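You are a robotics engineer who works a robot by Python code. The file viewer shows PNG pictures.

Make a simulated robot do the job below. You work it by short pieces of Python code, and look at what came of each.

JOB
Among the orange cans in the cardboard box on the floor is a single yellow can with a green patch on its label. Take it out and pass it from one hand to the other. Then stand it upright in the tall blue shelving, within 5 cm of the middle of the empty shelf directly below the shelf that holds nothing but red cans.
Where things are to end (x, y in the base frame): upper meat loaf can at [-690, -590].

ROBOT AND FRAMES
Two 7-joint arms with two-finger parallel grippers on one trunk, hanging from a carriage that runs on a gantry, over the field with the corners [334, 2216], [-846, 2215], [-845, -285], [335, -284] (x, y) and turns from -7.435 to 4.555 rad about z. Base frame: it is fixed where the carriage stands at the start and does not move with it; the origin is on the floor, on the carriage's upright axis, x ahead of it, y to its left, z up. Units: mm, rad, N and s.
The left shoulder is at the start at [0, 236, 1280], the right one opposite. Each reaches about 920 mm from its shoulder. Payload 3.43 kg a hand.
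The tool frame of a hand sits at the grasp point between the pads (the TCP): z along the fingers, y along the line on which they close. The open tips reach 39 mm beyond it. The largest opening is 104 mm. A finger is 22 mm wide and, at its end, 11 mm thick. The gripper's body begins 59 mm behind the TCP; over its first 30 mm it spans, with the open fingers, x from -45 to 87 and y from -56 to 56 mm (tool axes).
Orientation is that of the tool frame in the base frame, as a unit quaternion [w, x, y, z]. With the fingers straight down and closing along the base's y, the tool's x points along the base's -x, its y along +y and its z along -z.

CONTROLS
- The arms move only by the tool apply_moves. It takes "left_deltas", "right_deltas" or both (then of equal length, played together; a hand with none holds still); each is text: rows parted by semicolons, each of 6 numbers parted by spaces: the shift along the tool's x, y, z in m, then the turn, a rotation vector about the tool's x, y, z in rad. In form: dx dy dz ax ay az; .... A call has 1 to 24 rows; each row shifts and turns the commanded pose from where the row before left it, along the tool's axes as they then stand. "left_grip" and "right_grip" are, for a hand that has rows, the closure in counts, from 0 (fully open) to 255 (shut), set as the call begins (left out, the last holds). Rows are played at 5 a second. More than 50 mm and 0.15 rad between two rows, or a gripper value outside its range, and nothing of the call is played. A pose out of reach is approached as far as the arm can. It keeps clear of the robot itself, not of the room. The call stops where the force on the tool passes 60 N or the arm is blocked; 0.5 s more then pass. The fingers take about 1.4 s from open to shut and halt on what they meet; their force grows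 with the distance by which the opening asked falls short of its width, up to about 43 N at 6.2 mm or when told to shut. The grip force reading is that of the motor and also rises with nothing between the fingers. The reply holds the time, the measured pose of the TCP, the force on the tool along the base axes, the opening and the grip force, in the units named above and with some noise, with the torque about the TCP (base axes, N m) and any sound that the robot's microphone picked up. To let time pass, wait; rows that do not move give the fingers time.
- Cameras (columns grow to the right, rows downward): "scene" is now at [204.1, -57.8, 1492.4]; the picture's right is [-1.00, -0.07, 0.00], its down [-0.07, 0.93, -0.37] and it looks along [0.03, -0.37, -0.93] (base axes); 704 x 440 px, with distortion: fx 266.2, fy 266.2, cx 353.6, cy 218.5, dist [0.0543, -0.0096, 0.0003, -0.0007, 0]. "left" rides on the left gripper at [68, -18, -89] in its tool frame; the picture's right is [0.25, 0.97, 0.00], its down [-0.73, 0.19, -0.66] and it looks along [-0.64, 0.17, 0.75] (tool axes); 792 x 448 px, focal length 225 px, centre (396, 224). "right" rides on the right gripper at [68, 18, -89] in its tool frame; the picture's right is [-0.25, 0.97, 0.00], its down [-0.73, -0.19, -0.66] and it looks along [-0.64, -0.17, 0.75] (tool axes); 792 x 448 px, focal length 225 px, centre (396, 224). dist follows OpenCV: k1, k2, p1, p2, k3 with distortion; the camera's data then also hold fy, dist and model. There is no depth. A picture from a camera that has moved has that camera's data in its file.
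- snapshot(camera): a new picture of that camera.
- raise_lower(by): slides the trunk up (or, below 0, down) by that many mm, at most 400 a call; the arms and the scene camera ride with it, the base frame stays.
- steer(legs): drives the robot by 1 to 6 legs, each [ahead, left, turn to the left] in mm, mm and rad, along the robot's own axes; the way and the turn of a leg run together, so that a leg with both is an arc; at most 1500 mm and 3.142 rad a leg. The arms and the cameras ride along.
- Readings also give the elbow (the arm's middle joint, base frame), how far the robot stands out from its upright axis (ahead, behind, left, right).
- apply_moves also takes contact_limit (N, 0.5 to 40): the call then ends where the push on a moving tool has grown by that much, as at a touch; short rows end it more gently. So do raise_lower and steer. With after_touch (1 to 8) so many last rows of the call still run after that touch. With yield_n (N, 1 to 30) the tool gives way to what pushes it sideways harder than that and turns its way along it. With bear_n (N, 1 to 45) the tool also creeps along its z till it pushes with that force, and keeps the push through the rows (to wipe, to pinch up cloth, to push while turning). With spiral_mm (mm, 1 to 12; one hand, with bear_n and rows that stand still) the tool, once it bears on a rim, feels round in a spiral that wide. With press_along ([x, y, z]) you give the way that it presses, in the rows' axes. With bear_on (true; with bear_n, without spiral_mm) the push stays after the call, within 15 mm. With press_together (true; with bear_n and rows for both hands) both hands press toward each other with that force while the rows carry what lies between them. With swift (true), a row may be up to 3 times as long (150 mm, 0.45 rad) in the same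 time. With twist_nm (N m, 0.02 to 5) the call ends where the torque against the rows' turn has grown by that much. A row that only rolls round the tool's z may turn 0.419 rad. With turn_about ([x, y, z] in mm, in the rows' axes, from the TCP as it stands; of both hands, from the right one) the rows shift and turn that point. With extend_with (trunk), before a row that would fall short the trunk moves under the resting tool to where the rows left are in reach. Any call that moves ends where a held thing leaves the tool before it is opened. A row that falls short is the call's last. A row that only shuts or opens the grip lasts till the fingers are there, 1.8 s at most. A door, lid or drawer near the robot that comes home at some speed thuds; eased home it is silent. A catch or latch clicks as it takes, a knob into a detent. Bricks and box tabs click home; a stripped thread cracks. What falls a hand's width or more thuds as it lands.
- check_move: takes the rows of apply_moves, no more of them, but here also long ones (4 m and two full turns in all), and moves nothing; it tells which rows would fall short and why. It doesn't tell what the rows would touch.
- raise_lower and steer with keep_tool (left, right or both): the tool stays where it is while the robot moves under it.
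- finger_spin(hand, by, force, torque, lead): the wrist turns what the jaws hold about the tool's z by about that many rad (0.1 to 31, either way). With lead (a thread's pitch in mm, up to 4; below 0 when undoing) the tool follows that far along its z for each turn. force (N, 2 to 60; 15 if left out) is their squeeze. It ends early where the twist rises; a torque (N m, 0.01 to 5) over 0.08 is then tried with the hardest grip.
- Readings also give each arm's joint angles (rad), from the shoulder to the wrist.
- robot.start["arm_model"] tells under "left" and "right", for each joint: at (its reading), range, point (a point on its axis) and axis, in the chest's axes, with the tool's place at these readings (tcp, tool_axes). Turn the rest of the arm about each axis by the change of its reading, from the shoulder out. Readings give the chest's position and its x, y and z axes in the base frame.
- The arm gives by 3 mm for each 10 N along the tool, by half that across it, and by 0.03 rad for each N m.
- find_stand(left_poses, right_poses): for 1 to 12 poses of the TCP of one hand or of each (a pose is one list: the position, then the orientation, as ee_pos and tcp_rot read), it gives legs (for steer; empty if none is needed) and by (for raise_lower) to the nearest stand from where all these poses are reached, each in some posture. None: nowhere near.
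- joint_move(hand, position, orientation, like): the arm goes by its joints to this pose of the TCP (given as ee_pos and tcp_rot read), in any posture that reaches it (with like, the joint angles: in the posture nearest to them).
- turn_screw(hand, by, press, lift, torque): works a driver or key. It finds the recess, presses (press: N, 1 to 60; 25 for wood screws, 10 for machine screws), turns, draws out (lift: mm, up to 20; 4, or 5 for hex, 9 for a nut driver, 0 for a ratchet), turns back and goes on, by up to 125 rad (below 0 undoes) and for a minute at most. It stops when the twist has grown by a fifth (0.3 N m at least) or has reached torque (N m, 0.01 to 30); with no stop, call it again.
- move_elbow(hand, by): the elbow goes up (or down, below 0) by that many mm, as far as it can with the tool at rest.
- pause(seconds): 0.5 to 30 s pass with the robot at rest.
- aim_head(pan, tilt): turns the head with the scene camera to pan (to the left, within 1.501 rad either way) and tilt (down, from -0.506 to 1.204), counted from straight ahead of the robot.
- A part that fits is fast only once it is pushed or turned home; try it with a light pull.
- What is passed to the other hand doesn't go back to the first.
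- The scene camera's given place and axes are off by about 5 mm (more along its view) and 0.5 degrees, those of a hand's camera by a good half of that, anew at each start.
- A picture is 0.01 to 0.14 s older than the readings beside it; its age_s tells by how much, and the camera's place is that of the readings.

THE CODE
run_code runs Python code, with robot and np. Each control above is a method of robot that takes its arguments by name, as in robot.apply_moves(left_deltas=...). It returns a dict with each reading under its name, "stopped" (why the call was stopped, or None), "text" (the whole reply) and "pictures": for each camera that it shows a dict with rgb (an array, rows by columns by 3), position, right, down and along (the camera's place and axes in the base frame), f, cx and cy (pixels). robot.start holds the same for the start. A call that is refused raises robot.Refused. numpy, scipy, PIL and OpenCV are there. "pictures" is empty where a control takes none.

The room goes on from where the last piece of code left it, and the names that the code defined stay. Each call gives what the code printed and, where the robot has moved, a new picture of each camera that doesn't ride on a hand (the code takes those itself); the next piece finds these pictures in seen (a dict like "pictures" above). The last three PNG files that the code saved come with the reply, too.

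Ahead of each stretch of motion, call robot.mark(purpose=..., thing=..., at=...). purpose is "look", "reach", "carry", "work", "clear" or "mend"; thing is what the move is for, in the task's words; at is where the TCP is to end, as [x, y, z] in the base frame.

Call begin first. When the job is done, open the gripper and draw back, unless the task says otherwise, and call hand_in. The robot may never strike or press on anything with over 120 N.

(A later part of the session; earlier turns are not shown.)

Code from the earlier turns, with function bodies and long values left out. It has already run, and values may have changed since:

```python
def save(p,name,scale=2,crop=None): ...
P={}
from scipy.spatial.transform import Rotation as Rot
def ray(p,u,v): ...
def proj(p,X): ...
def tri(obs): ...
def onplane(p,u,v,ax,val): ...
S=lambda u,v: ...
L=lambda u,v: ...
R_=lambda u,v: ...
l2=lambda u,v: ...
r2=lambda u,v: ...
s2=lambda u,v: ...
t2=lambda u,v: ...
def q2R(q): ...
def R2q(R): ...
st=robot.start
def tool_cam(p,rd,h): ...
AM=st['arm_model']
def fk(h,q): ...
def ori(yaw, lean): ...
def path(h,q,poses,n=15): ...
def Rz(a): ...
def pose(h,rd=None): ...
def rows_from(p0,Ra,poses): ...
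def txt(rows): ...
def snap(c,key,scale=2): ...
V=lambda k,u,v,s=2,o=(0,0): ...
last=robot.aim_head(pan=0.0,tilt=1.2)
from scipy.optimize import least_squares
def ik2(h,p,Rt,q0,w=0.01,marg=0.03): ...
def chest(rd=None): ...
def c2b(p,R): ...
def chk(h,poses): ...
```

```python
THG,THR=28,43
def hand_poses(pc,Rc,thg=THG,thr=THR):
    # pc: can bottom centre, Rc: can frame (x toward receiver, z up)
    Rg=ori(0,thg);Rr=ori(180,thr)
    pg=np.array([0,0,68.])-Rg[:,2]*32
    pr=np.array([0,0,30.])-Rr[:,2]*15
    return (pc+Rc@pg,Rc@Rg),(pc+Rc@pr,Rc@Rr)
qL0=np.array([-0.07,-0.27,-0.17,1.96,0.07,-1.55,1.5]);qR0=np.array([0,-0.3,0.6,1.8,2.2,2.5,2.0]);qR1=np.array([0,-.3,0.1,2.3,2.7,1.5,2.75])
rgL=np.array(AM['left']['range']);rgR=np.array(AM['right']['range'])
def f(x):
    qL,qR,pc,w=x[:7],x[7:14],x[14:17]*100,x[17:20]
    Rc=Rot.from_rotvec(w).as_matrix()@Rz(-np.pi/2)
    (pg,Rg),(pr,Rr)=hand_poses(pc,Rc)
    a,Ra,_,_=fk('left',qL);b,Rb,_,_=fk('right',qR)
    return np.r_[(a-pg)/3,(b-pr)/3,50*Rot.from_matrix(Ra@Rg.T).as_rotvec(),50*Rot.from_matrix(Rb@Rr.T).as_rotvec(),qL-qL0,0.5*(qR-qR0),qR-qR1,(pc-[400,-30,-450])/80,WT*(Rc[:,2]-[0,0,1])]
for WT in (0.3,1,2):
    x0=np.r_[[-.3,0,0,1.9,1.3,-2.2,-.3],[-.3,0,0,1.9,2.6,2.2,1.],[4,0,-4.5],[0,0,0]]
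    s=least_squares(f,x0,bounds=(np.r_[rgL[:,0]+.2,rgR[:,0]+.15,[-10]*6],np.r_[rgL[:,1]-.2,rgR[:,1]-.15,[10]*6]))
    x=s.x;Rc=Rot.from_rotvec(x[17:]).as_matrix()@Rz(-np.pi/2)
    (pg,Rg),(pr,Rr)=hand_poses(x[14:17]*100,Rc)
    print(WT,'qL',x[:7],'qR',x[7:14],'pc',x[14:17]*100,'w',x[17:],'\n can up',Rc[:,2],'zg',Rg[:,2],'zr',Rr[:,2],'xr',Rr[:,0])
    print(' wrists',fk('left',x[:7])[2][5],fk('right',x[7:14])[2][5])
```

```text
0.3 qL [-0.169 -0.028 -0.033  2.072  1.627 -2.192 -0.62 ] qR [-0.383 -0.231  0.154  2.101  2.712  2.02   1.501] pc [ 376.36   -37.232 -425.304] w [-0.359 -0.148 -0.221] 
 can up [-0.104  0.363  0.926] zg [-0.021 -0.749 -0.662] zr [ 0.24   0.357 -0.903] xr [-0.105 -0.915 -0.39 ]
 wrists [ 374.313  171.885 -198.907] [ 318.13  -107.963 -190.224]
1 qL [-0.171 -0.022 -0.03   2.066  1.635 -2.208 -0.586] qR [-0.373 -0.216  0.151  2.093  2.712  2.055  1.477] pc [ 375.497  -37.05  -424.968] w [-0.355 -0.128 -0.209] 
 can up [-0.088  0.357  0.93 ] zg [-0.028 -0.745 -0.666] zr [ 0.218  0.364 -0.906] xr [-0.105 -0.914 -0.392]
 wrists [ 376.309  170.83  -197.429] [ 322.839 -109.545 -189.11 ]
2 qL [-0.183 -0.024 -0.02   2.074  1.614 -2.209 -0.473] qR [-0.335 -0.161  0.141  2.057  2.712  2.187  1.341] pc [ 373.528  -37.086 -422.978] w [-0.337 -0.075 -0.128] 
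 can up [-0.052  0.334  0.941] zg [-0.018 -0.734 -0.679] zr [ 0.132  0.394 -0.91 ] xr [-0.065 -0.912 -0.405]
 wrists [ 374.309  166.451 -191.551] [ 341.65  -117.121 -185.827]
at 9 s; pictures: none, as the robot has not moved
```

```python
from scipy.spatial.transform import Slerp
from scipy.interpolate import PchipInterpolator
def curve(h,wps):
    p0,Ra=pose(h);ps=[p0]+[np.array(w[0],float) for w in wps];Rs=[Ra]+[w[1] for w in wps]
    d=[0]+[max(np.linalg.norm(ps[i+1]-ps[i])/50,Rot.from_matrix(Rs[i].T@Rs[i+1]).magnitude()/0.15,1e-3) for i in range(len(wps))]
    s=np.cumsum(d)/sum(d);fp=PchipInterpolator(s,np.array(ps));fr=Slerp(s,Rot.from_matrix(np.array(Rs)))
    return lambda u:(fp(min(u,s[-1])),fr(min(u,s[-1])).as_matrix())
def plan(moves,vmax=42,wmax=0.135,nmin=2):
    cs={h:curve(h,w) for h,w in moves.items()}
    for n in range(nmin,25):
        u=np.arange(1,n+1)/n;u=0.55*u+0.45*(3*u*u-2*u**3)
        rows={h:rows_from(*pose(h),[c(v) for v in u]) for h,c in cs.items()}
        if all(np.linalg.norm(r_[:,:3],axis=1).max()*1000<=vmax and np.linalg.norm(r_[:,3:],axis=1).max()<=wmax for r_ in rows.values()): return rows
    raise Exception('too long')
def brief(rd):
    print('stopped:',rd['stopped']);print(rd['text'])
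def go(moves,grips={},check=True,vmax=42,wmax=0.135,nmin=2,**kw):
    global last
    rows=plan(moves,vmax,wmax,nmin);a={h+'_deltas':txt(r_) for h,r_ in rows.items()}
    if check:
        t=robot.check_move(**a)['text']
        if 'every row is in reach' not in t: print('NOT MOVED',t);return False
    last=robot.apply_moves(**a,**{h+'_grip':g for h,g in grips.items()},**kw)
    print('rows',len(next(iter(rows.values()))));brief(last);return not last['stopped']
L3=lambda p:[float(round(v,1)) for v in p]
top=np.array([532,-260,191.])
Rg=ori(-36,THG);pgrasp=top-[0,0,20]-32*Rg[:,2]
ppre=pgrasp-140*Rg[:,2]
print(pgrasp,ppre)
robot.mark(purpose="reach",thing="yellow can with a green patch",at=L3(ppre+[0,0,280]))
go({'left':[(ppre+[0,0,280],Rg)],'right':[c2b([350,-80,-315],ori(65,23))]},grips={'left':55,'right':45})
snap('left','l2');snap('right','r2')
```

```text
[ 519.846 -251.17   199.254] [ 466.673 -212.537  322.867]
rows 11
stopped: None
clock: 11.3
left_ee_pos: [468.1, -212.9, 602.5]
left_tcp_rot: [0.229, 0.301, 0.923, -0.074]
left_wrist_force: [-0.8, 0.0, 0.0]
left_moment: [0.03, -0.02, 0.0]
left_finger_gap: 82.1
left_finger_force: 0.0
left_joint angles: [-0.325, -0.194, -0.215, 1.628, -0.148, -1.309, 1.82]
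left_elbow: [490.0, 169.4, 957.6]
right_ee_pos: [160.0, -242.8, 965.4]
right_tcp_rot: [0.195, 0.204, 0.958, -0.042]
right_wrist_force: [0.2, 1.0, 0.4]
right_moment: [0.0, 0.04, 0.0]
right_finger_gap: 86.1
right_finger_force: 0.0
right_joint angles: [-0.246, -0.351, 0.452, 2.103, 2.498, 2.485, 1.438]
right_elbow: [0.9, 105.7, 971.4]
left joints allow a turn about the tool's z of: [4.712, -1.047]
right joints allow a turn about the tool's z of: [1.571, -4.538]
trunk travel left (down, up): [-293.0, 347.0]
robot x, y, heading: [235.5, 109.5, -1.551]
stands out: [408.0, 134.0, 326.0, 322.0]
chest position: [235.0, 107.7, 1280.5]
chest axes: [[0.019, -0.9998, 0.0], [0.9998, 0.019, 0.0], [0.0, 0.0, 1.0]]
head pan, tilt: [0.002, 1.199]
at 11 s; pictures: scene, l2.png, r2.png
```

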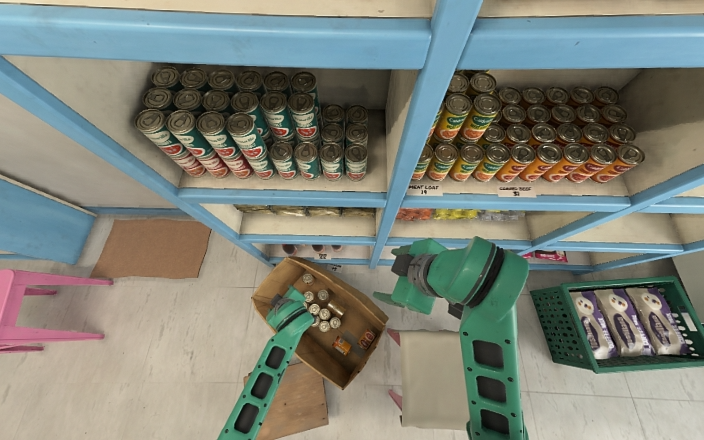

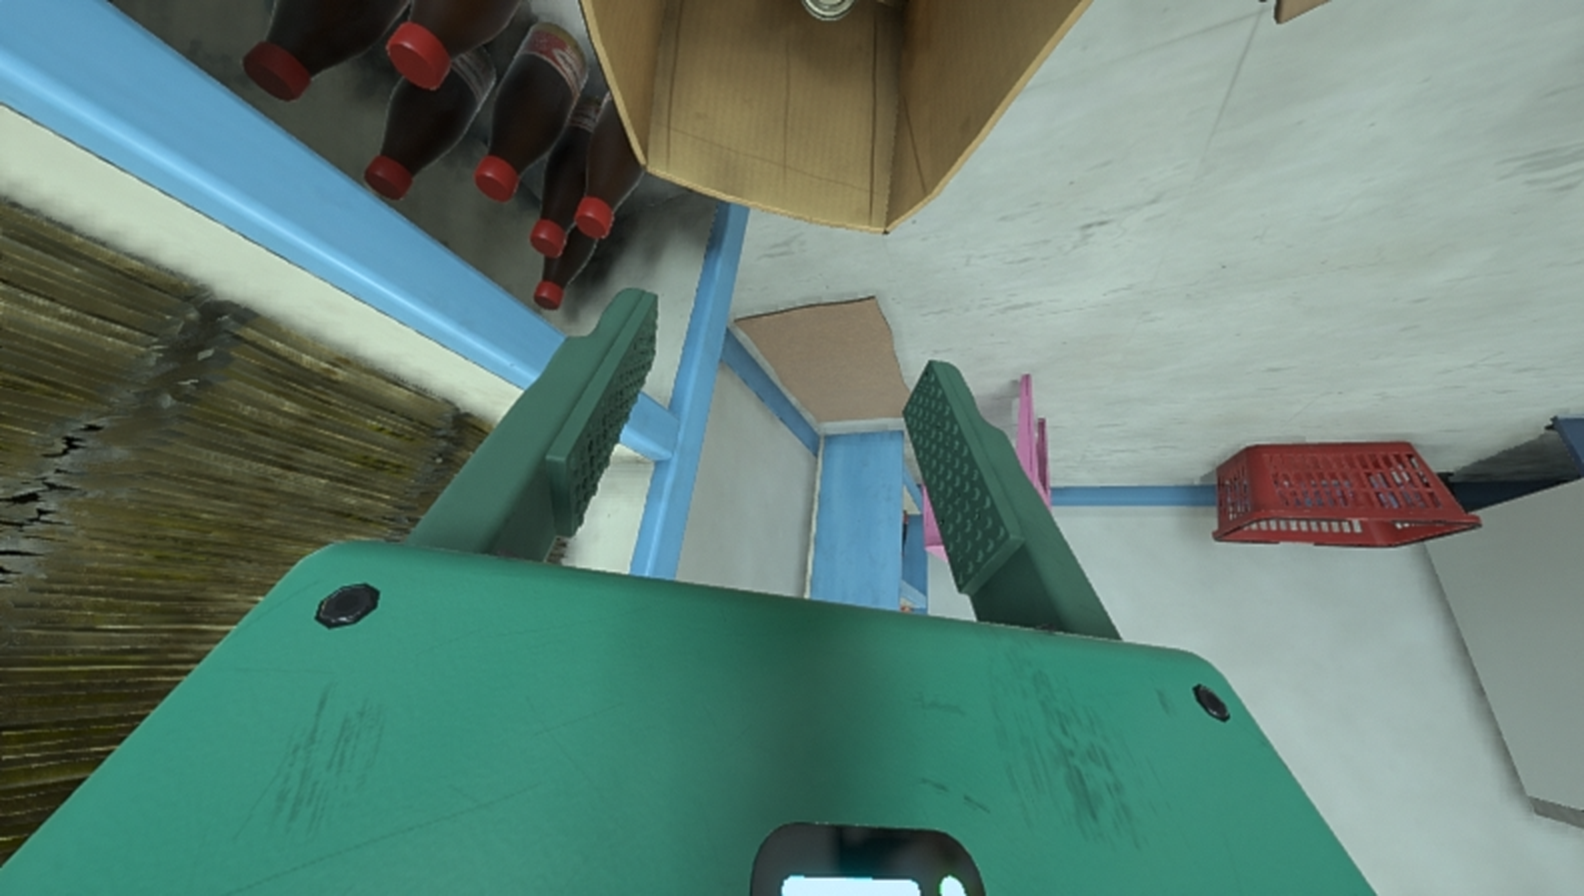

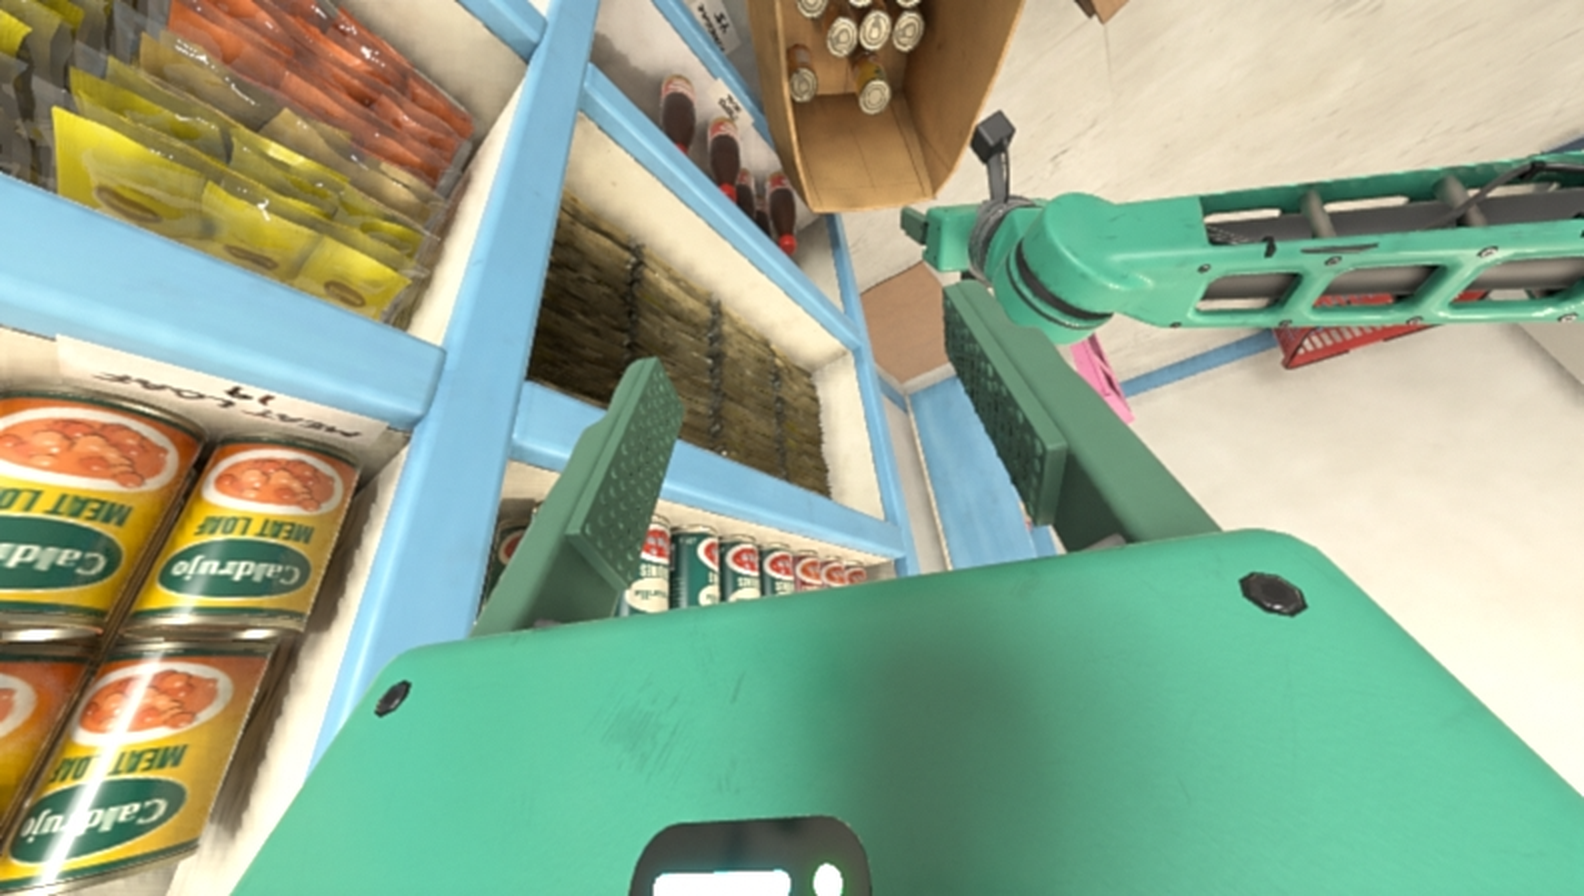

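```python
def enh(p,name,scale,crop):
    a=np.asarray(p['rgb'])[crop[1]:crop[3],crop[0]:crop[2]].astype(float)
    lo,hi=np.percentile(a,15),np.percentile(a,99.8)
    a=np.clip((a-lo)/(hi-lo),0,1)*255
    save({'rgb':a},name,scale)
enh(P['r1'],'a.png',6,(280,0,510,120))
enh(P['scene'],'b.png',8,(372,300,492,420))
print('pink stool top',tri([s2(52,466),V('s3',22,541)]))
for x in (1520,1550): print(onplane(*V('s3',22,541),0,x))
```

```text
pink stool top (array([1536.7  , -328.926,  425.69 ]), array([0.638, 0.638]))
[1520.    -326.407  440.215]
[1550.    -330.563  415.562]
at 11 s; pictures: a.png, b.png
```

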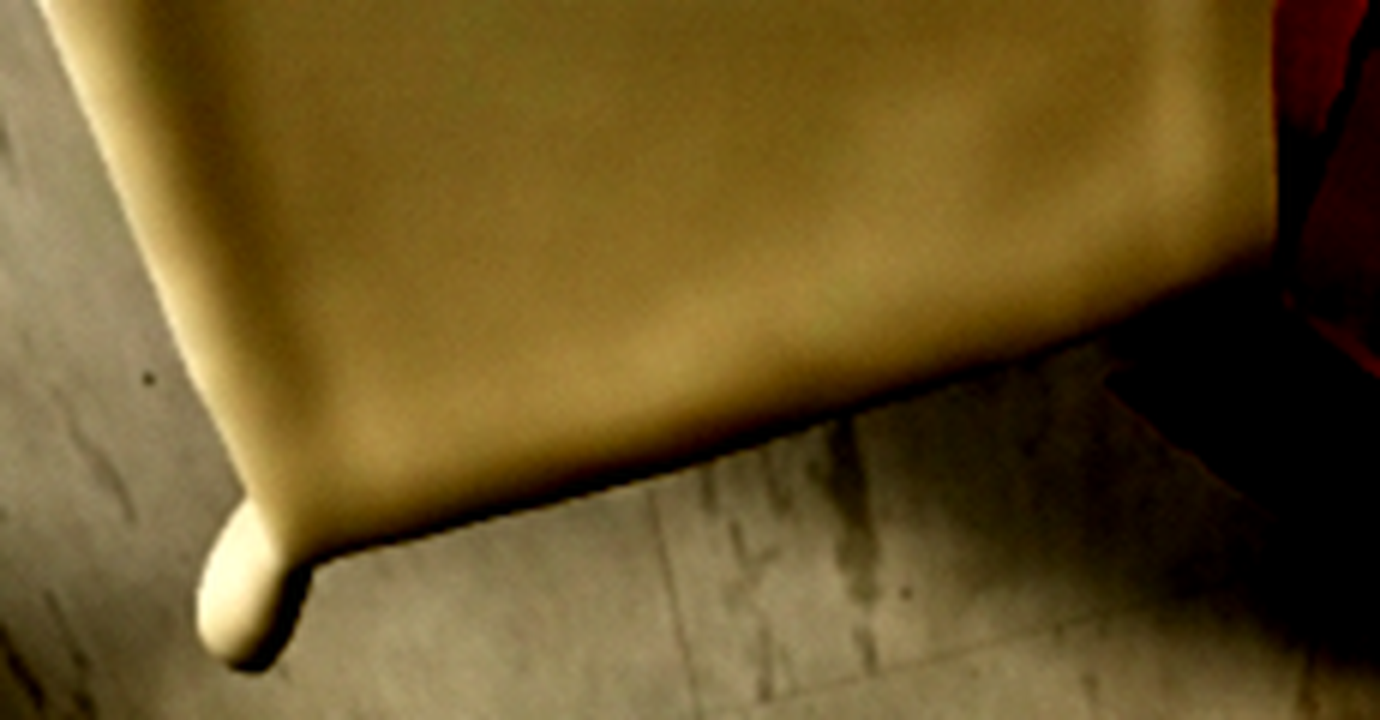

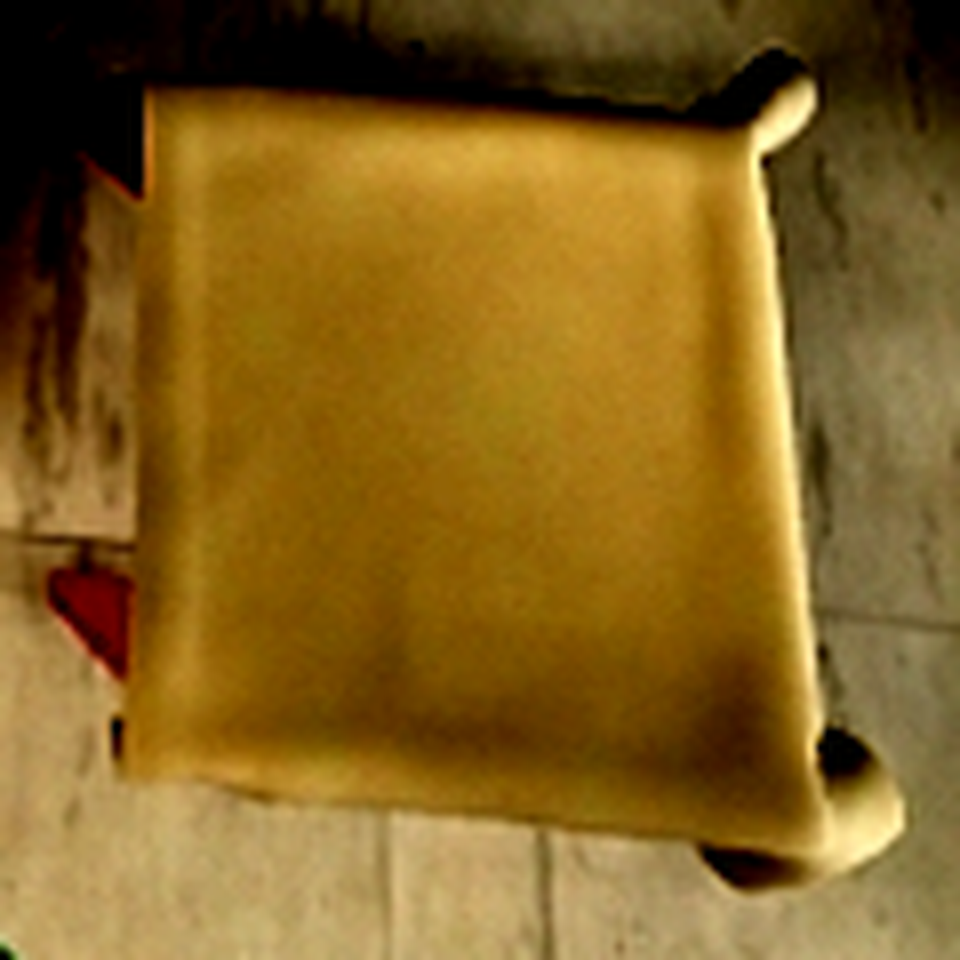

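```python
robot.mark(purpose="reach",thing="yellow can with a green patch",at=L3(ppre))
last=robot.raise_lower(by=-280);brief(last)
snap('left','l3');snap('right','r3')
```

```text
stopped: None
clock: 15.3
left_ee_pos: [467.5, -212.7, 325.1]
left_tcp_rot: [0.229, 0.3, 0.923, -0.073]
left_wrist_force: [0.7, -1.0, 0.5]
left_moment: [-0.02, -0.03, 0.01]
left_finger_gap: 82.1
left_finger_force: 0.2
left_joint angles: [-0.325, -0.195, -0.215, 1.63, -0.148, -1.311, 1.819]
left_elbow: [490.9, 172.2, 678.2]
right_ee_pos: [160.3, -242.7, 686.5]
right_tcp_rot: [0.196, 0.205, 0.958, -0.042]
right_wrist_force: [-0.2, -0.6, -0.5]
right_moment: [0.02, -0.01, 0.0]
right_finger_gap: 86.1
right_finger_force: 0.1
right_joint angles: [-0.244, -0.349, 0.443, 2.11, 2.499, 2.485, 1.44]
right_elbow: [-0.4, 103.6, 692.4]
trunk travel left (down, up): [-13.0, 627.0]
robot x, y, heading: [235.5, 109.5, -1.551]
stands out: [408.0, 134.0, 326.0, 322.0]
chest position: [234.2, 107.9, 999.7]
chest axes: [[0.019, -0.9998, 0.0001], [0.9998, 0.019, 0.0], [0.0, 0.0001, 1.0]]
head pan, tilt: [0.002, 1.199]
at 15 s; pictures: scene, l3.png, r3.png
```

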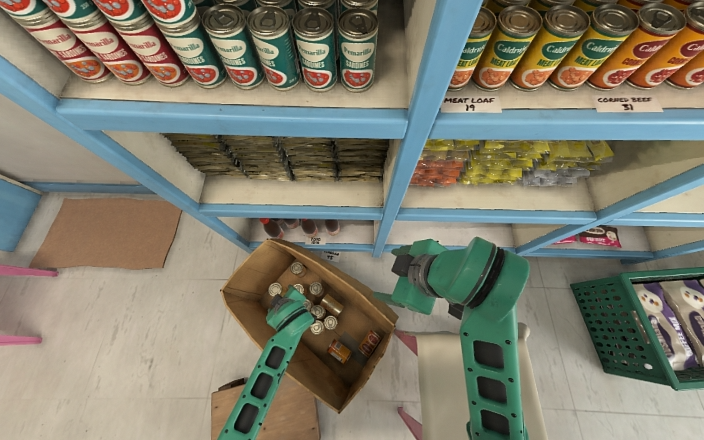

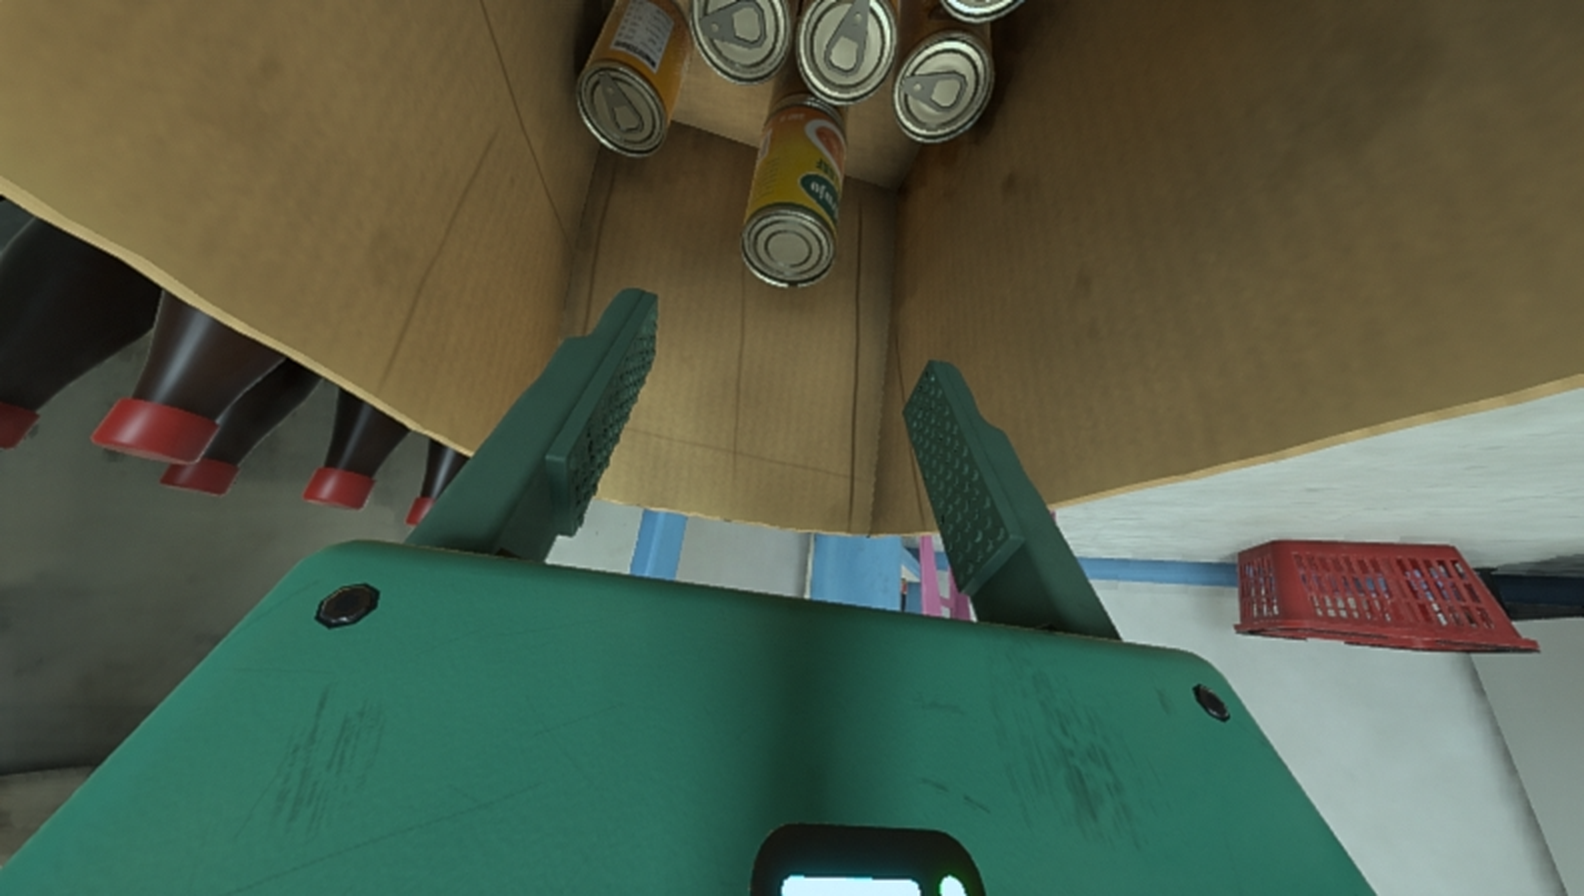

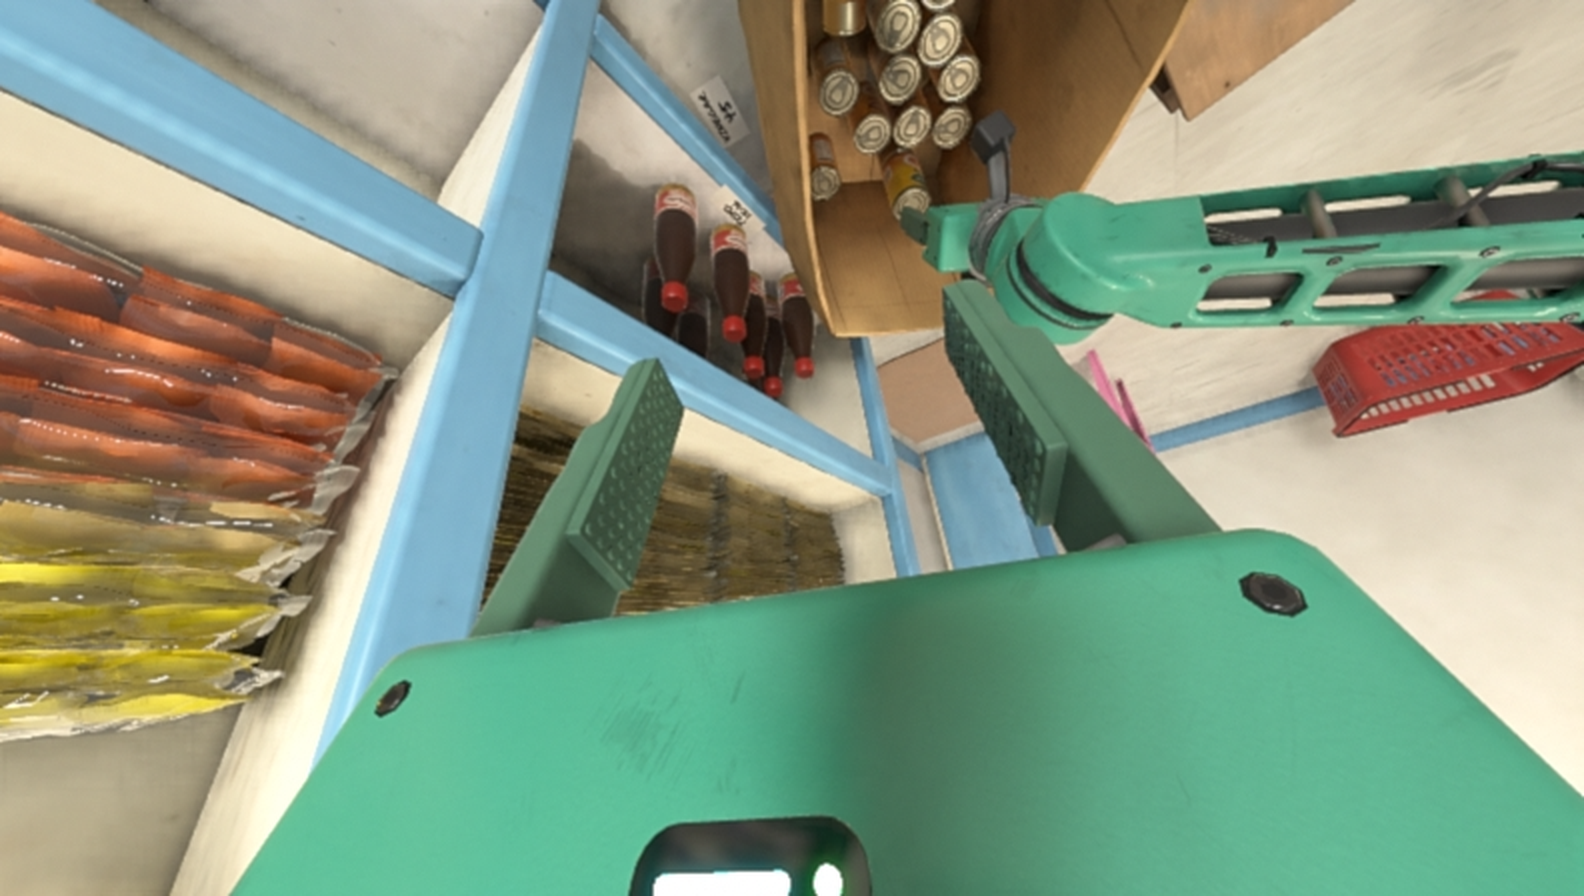

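```python
save(P['l3'],'a.png',10,(350,35,450,155))
save(P['l3'],'b.png',6,(260,135,530,305))
save(P['r3'],'c.png',6,(270,130,540,305))
```

```text
at 15 s; pictures: a.png, b.png, c.png
```

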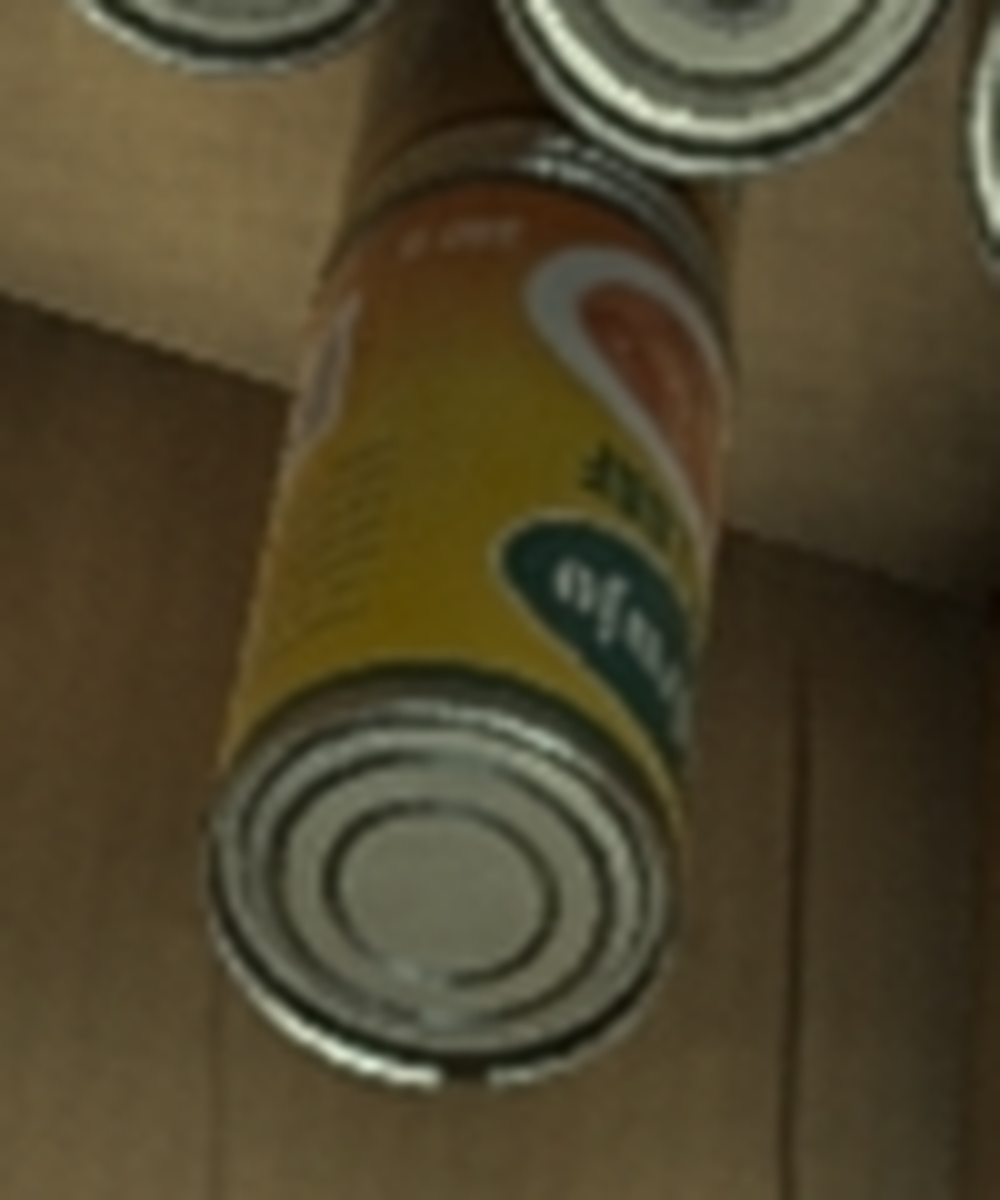

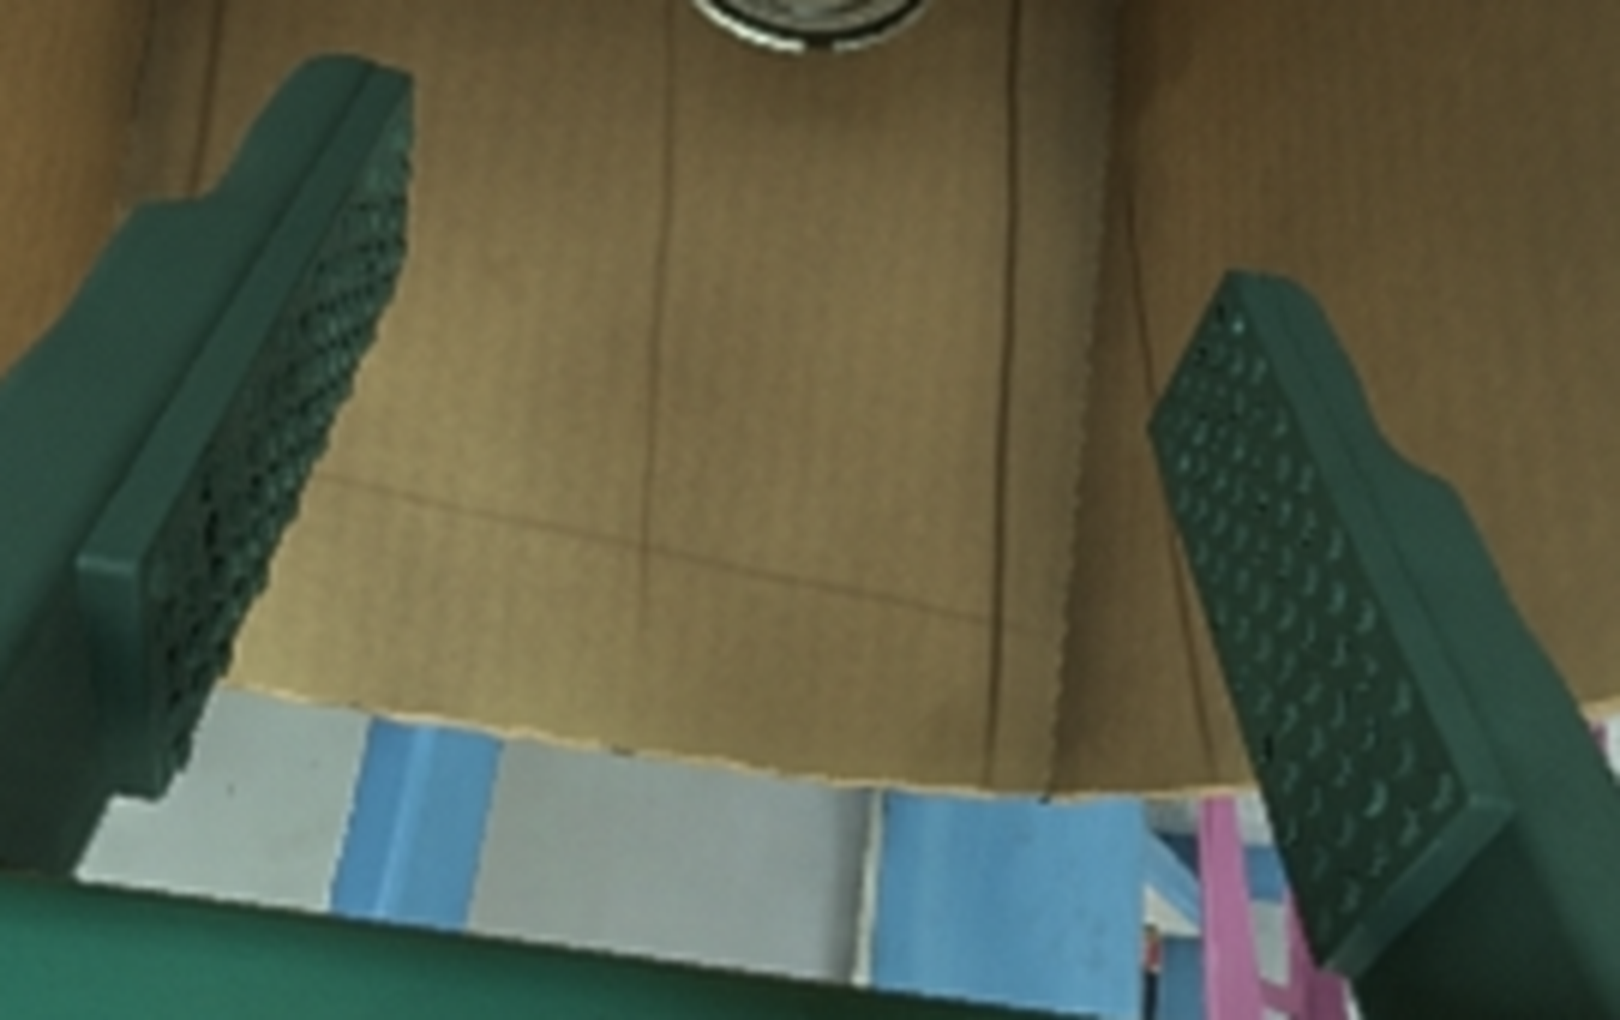

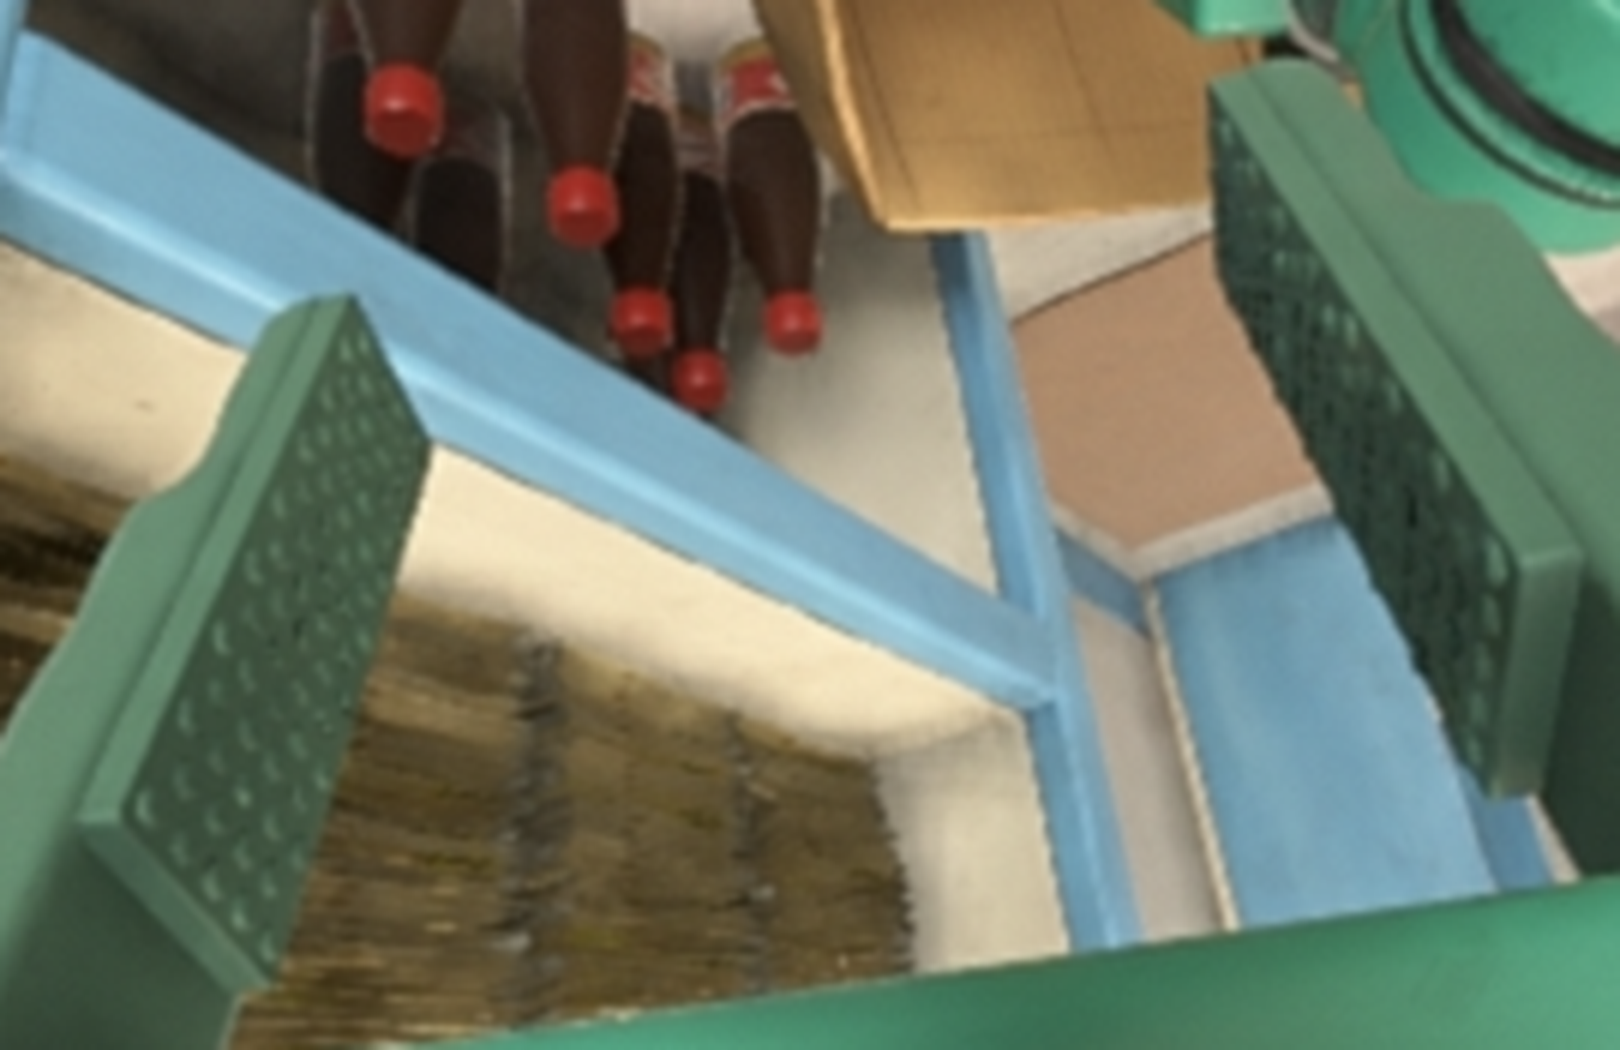

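```python
def avg_tool(keys,h):
    cs=[tool_cam(P[k],P[k].get('rd',st),h) for k in keys]
    Rm=Rot.from_matrix([np.stack([c['right'],c['down'],c['along']],1) for c in cs]).mean().as_matrix()
    print(h,[c['position'].round(1) for c in cs])
    return np.mean([c['position'] for c in cs],0),Rm
TC={'left':avg_tool(['left','l1','l2','l3'],'left'),'right':avg_tool(['right','r1','r2','r3'],'right')}
def mk(t,Rm): return dict(position=t,right=Rm[:,0],down=Rm[:,1],along=Rm[:,2],f=224.7,cx=396.,cy=224.)
z6=lambda pts,o:[(o[0]+u/6,o[1]+v/6) for u,v in pts]
h2=lambda pts:[(u/2,v/2) for u,v in pts]
# order: tipA(+x) tipB baseA baseB
OBS=[('left',104.1,1,h2([(962,363),(931,410),(1050,535),(998,583)]),.5),('left',104.1,-1,h2([(620,280),(622,342),(507,433),(523,510)]),.5),
('right',104.1,-1,h2([(632,361),(662,408),(548,533),(597,581)]),.5),('right',104.1,1,h2([(973,274),(974,338),(1096,428),(1080,503)]),.5),
('left',82.1,1,z6([(1228,271),(1148,428),(1468,803),(1320,968)],(260,135)),1),('left',82.1,-1,z6([(413,75),(408,258),(140,568),(160,800)],(260,135)),1),
('right',86.1,-1,z6([(353,293),(433,438),(122,820),(272,988)],(270,130)),1),('right',86.1,1,z6([(1209,85),(1216,274),(1520,563),(1490,800)],(270,130)),1)]
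def camT(h,x):
    d=x[:6] if h=='left' else x[6:12]
    return TC[h][0]+d[:3],Rot.from_rotvec(d[3:]/1000).as_matrix()@TC[h][1]
def fcal(x):
    w,zt,zb,k,g0=x[12:17];res=[]
    for h,g,sg,pts,wt in OBS:
        dz=k*(104.1-g);y=sg*(g/2+g0)
        X=[[w,y,zt+dz],[-w,y,zt+dz],[w,y,zb+dz],[-w,y,zb+dz]]
        res+=list(((proj(mk(*camT(h,x)),X)-pts)*wt/0.6).ravel())
    sg=np.array([2,2,2,4,4,4]*2)
    return np.r_[res,x[:12]/sg,(zt-38.5)/1]
s=least_squares(fcal,np.r_[np.zeros(12),10,38,-30,0,0]);XC=s.x
print(XC,np.sqrt(np.mean(s.fun**2)))
def cal(k,h):
    rd=P[k].get('rd',st);t,R=pose(h,rd);a,B=camT(h,XC);c=mk(t+R@a,R@B);c['rgb']=P[k]['rgb'];return c
c3=cal('l3','left')
ob=[(c3,394.3,124.3),(cal('left','left'),*L(461,790)[1:]),(cal('right','right'),*R_(391,1135)[1:]),(cal('l1','left'),518,92),(cal('r1','right'),651.2,50.3),(cal('r2','right'),437,48.5)]
print(tri(ob))
rim=[(350+u/10,35+v/10) for u,v in [(205,860),(240,985),(340,1062),(465,1090),(590,1058),(672,940),(640,810),(545,725),(420,698),(290,735)]]
def circ(c,pts,z):
    X=np.array([onplane(c,u,v,2,z) for u,v in pts])[:,:2]
    s=least_squares(lambda a:np.linalg.norm(X-a[:2],axis=1)-a[2],np.r_[X.mean(0),27]);return s.x,np.std(s.fun)
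for z in (185,190,195,200): print(z,circ(c3,rim,z),circ(P['l3'],rim,z))
bot=[(350+u/10,35+v/10) for u,v in [(340,225),(400,168),(490,143),(580,160),(660,205),(720,290)]]
for z in (185,190,195):
  cx,cy,rr=circ(c3,rim,z)[0]
  s=least_squares(lambda a:[np.linalg.norm(onplane(c3,u,v,2,a[0])[:2]-[cx,cy])-rr for u,v in bot],[100.]);print(z,'bottom',s.x,s.fun)
```

```text
left [array([ 69.7, -18.9, -88.2]), array([ 68.6, -17.8, -88.2]), array([ 68. , -18.3, -90.6]), array([ 68.6, -18.9, -88.6])]
right [array([ 66.7,  17.6, -89.7]), array([ 67.4,  17.7, -88.3]), array([ 65.5,  18.8, -88.7]), array([ 66.6,  18.1, -87.6])]
[ -0.734   0.594   0.653  -1.425  -1.503   1.334   1.375  -3.025   0.227  -1.086  -0.799   2.539  10.108  38.28  -29.93   -0.168   0.146] 0.7097381061272146
(array([ 535.675, -262.818,  183.124]), array([1.168, 1.82 , 1.771, 4.171, 1.465, 1.731]))
185 (array([ 536.288, -262.194,   26.208]), np.float64(0.5744120060930873)) (array([ 534.348, -263.351,   26.173]), np.float64(0.5685883483272298))
190 (array([ 531.959, -259.661,   25.505]), np.float64(0.5590010520197933)) (array([ 530.042, -260.799,   25.471]), np.float64(0.5533365149493703))
195 (array([ 527.63 , -257.127,   24.802]), np.float64(0.5435900979464569)) (array([ 525.735, -258.246,   24.769]), np.float64(0.5380846815714875))
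200 (array([ 523.301, -254.594,   24.099]), np.float64(0.5281791438731541)) (array([ 521.429, -255.694,   24.067]), np.float64(0.5228328481936172))
185 bottom [99.322] [ 0.76   0.737  0.166 -0.548 -0.367 -0.274]
190 bottom [106.62] [ 0.739  0.717  0.161 -0.533 -0.358 -0.267]
195 bottom [113.919] [ 0.719  0.697  0.157 -0.519 -0.348 -0.259]
at 15 s; pictures: none, as the robot has not moved
```

```python
top=np.array([535.8,-262.2,185.5])
pgrasp=top-[0,0,21]-26*Rg[:,2];print(pgrasp)
robot.mark(purpose="reach",thing="yellow can with a green patch",at=L3(pgrasp))
go({'left':[(pgrasp,Rg)]},vmax=25)
snap('left','l4')
```

```text
[ 525.925 -255.025  187.457]
rows 8
stopped: None
clock: 17.4
left_ee_pos: [528.4, -256.4, 184.0]
left_tcp_rot: [0.23, 0.3, 0.923, -0.076]
left_wrist_force: [0.0, -0.3, 0.8]
left_moment: [0.0, -0.01, 0.0]
left_finger_gap: 82.1
left_finger_force: 0.1
left_joint angles: [-0.098, 0.36, -0.314, 0.635, -0.663, -0.661, 1.881]
left_elbow: [461.1, 11.0, 689.3]
right_ee_pos: [160.3, -242.9, 686.0]
right_tcp_rot: [0.196, 0.205, 0.958, -0.042]
right_wrist_force: [0.7, 0.5, -0.2]
right_moment: [-0.01, 0.03, -0.03]
right_finger_gap: 86.1
right_finger_force: 0.0
right_joint angles: [-0.244, -0.349, 0.442, 2.11, 2.499, 2.484, 1.442]
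right_elbow: [-0.4, 103.6, 692.4]
left joints allow a turn about the tool's z of: [4.887, -1.047]
trunk travel left (down, up): [-13.0, 627.0]
robot x, y, heading: [235.5, 109.5, -1.551]
stands out: [426.0, 131.0, 337.0, 322.0]
chest position: [234.2, 107.7, 999.7]
chest axes: [[0.019, -0.9998, 0.0002], [0.9998, 0.019, 0.0], [0.0, 0.0002, 1.0]]
head pan, tilt: [0.002, 1.199]
at 17 s; pictures: scene, l4.png
```

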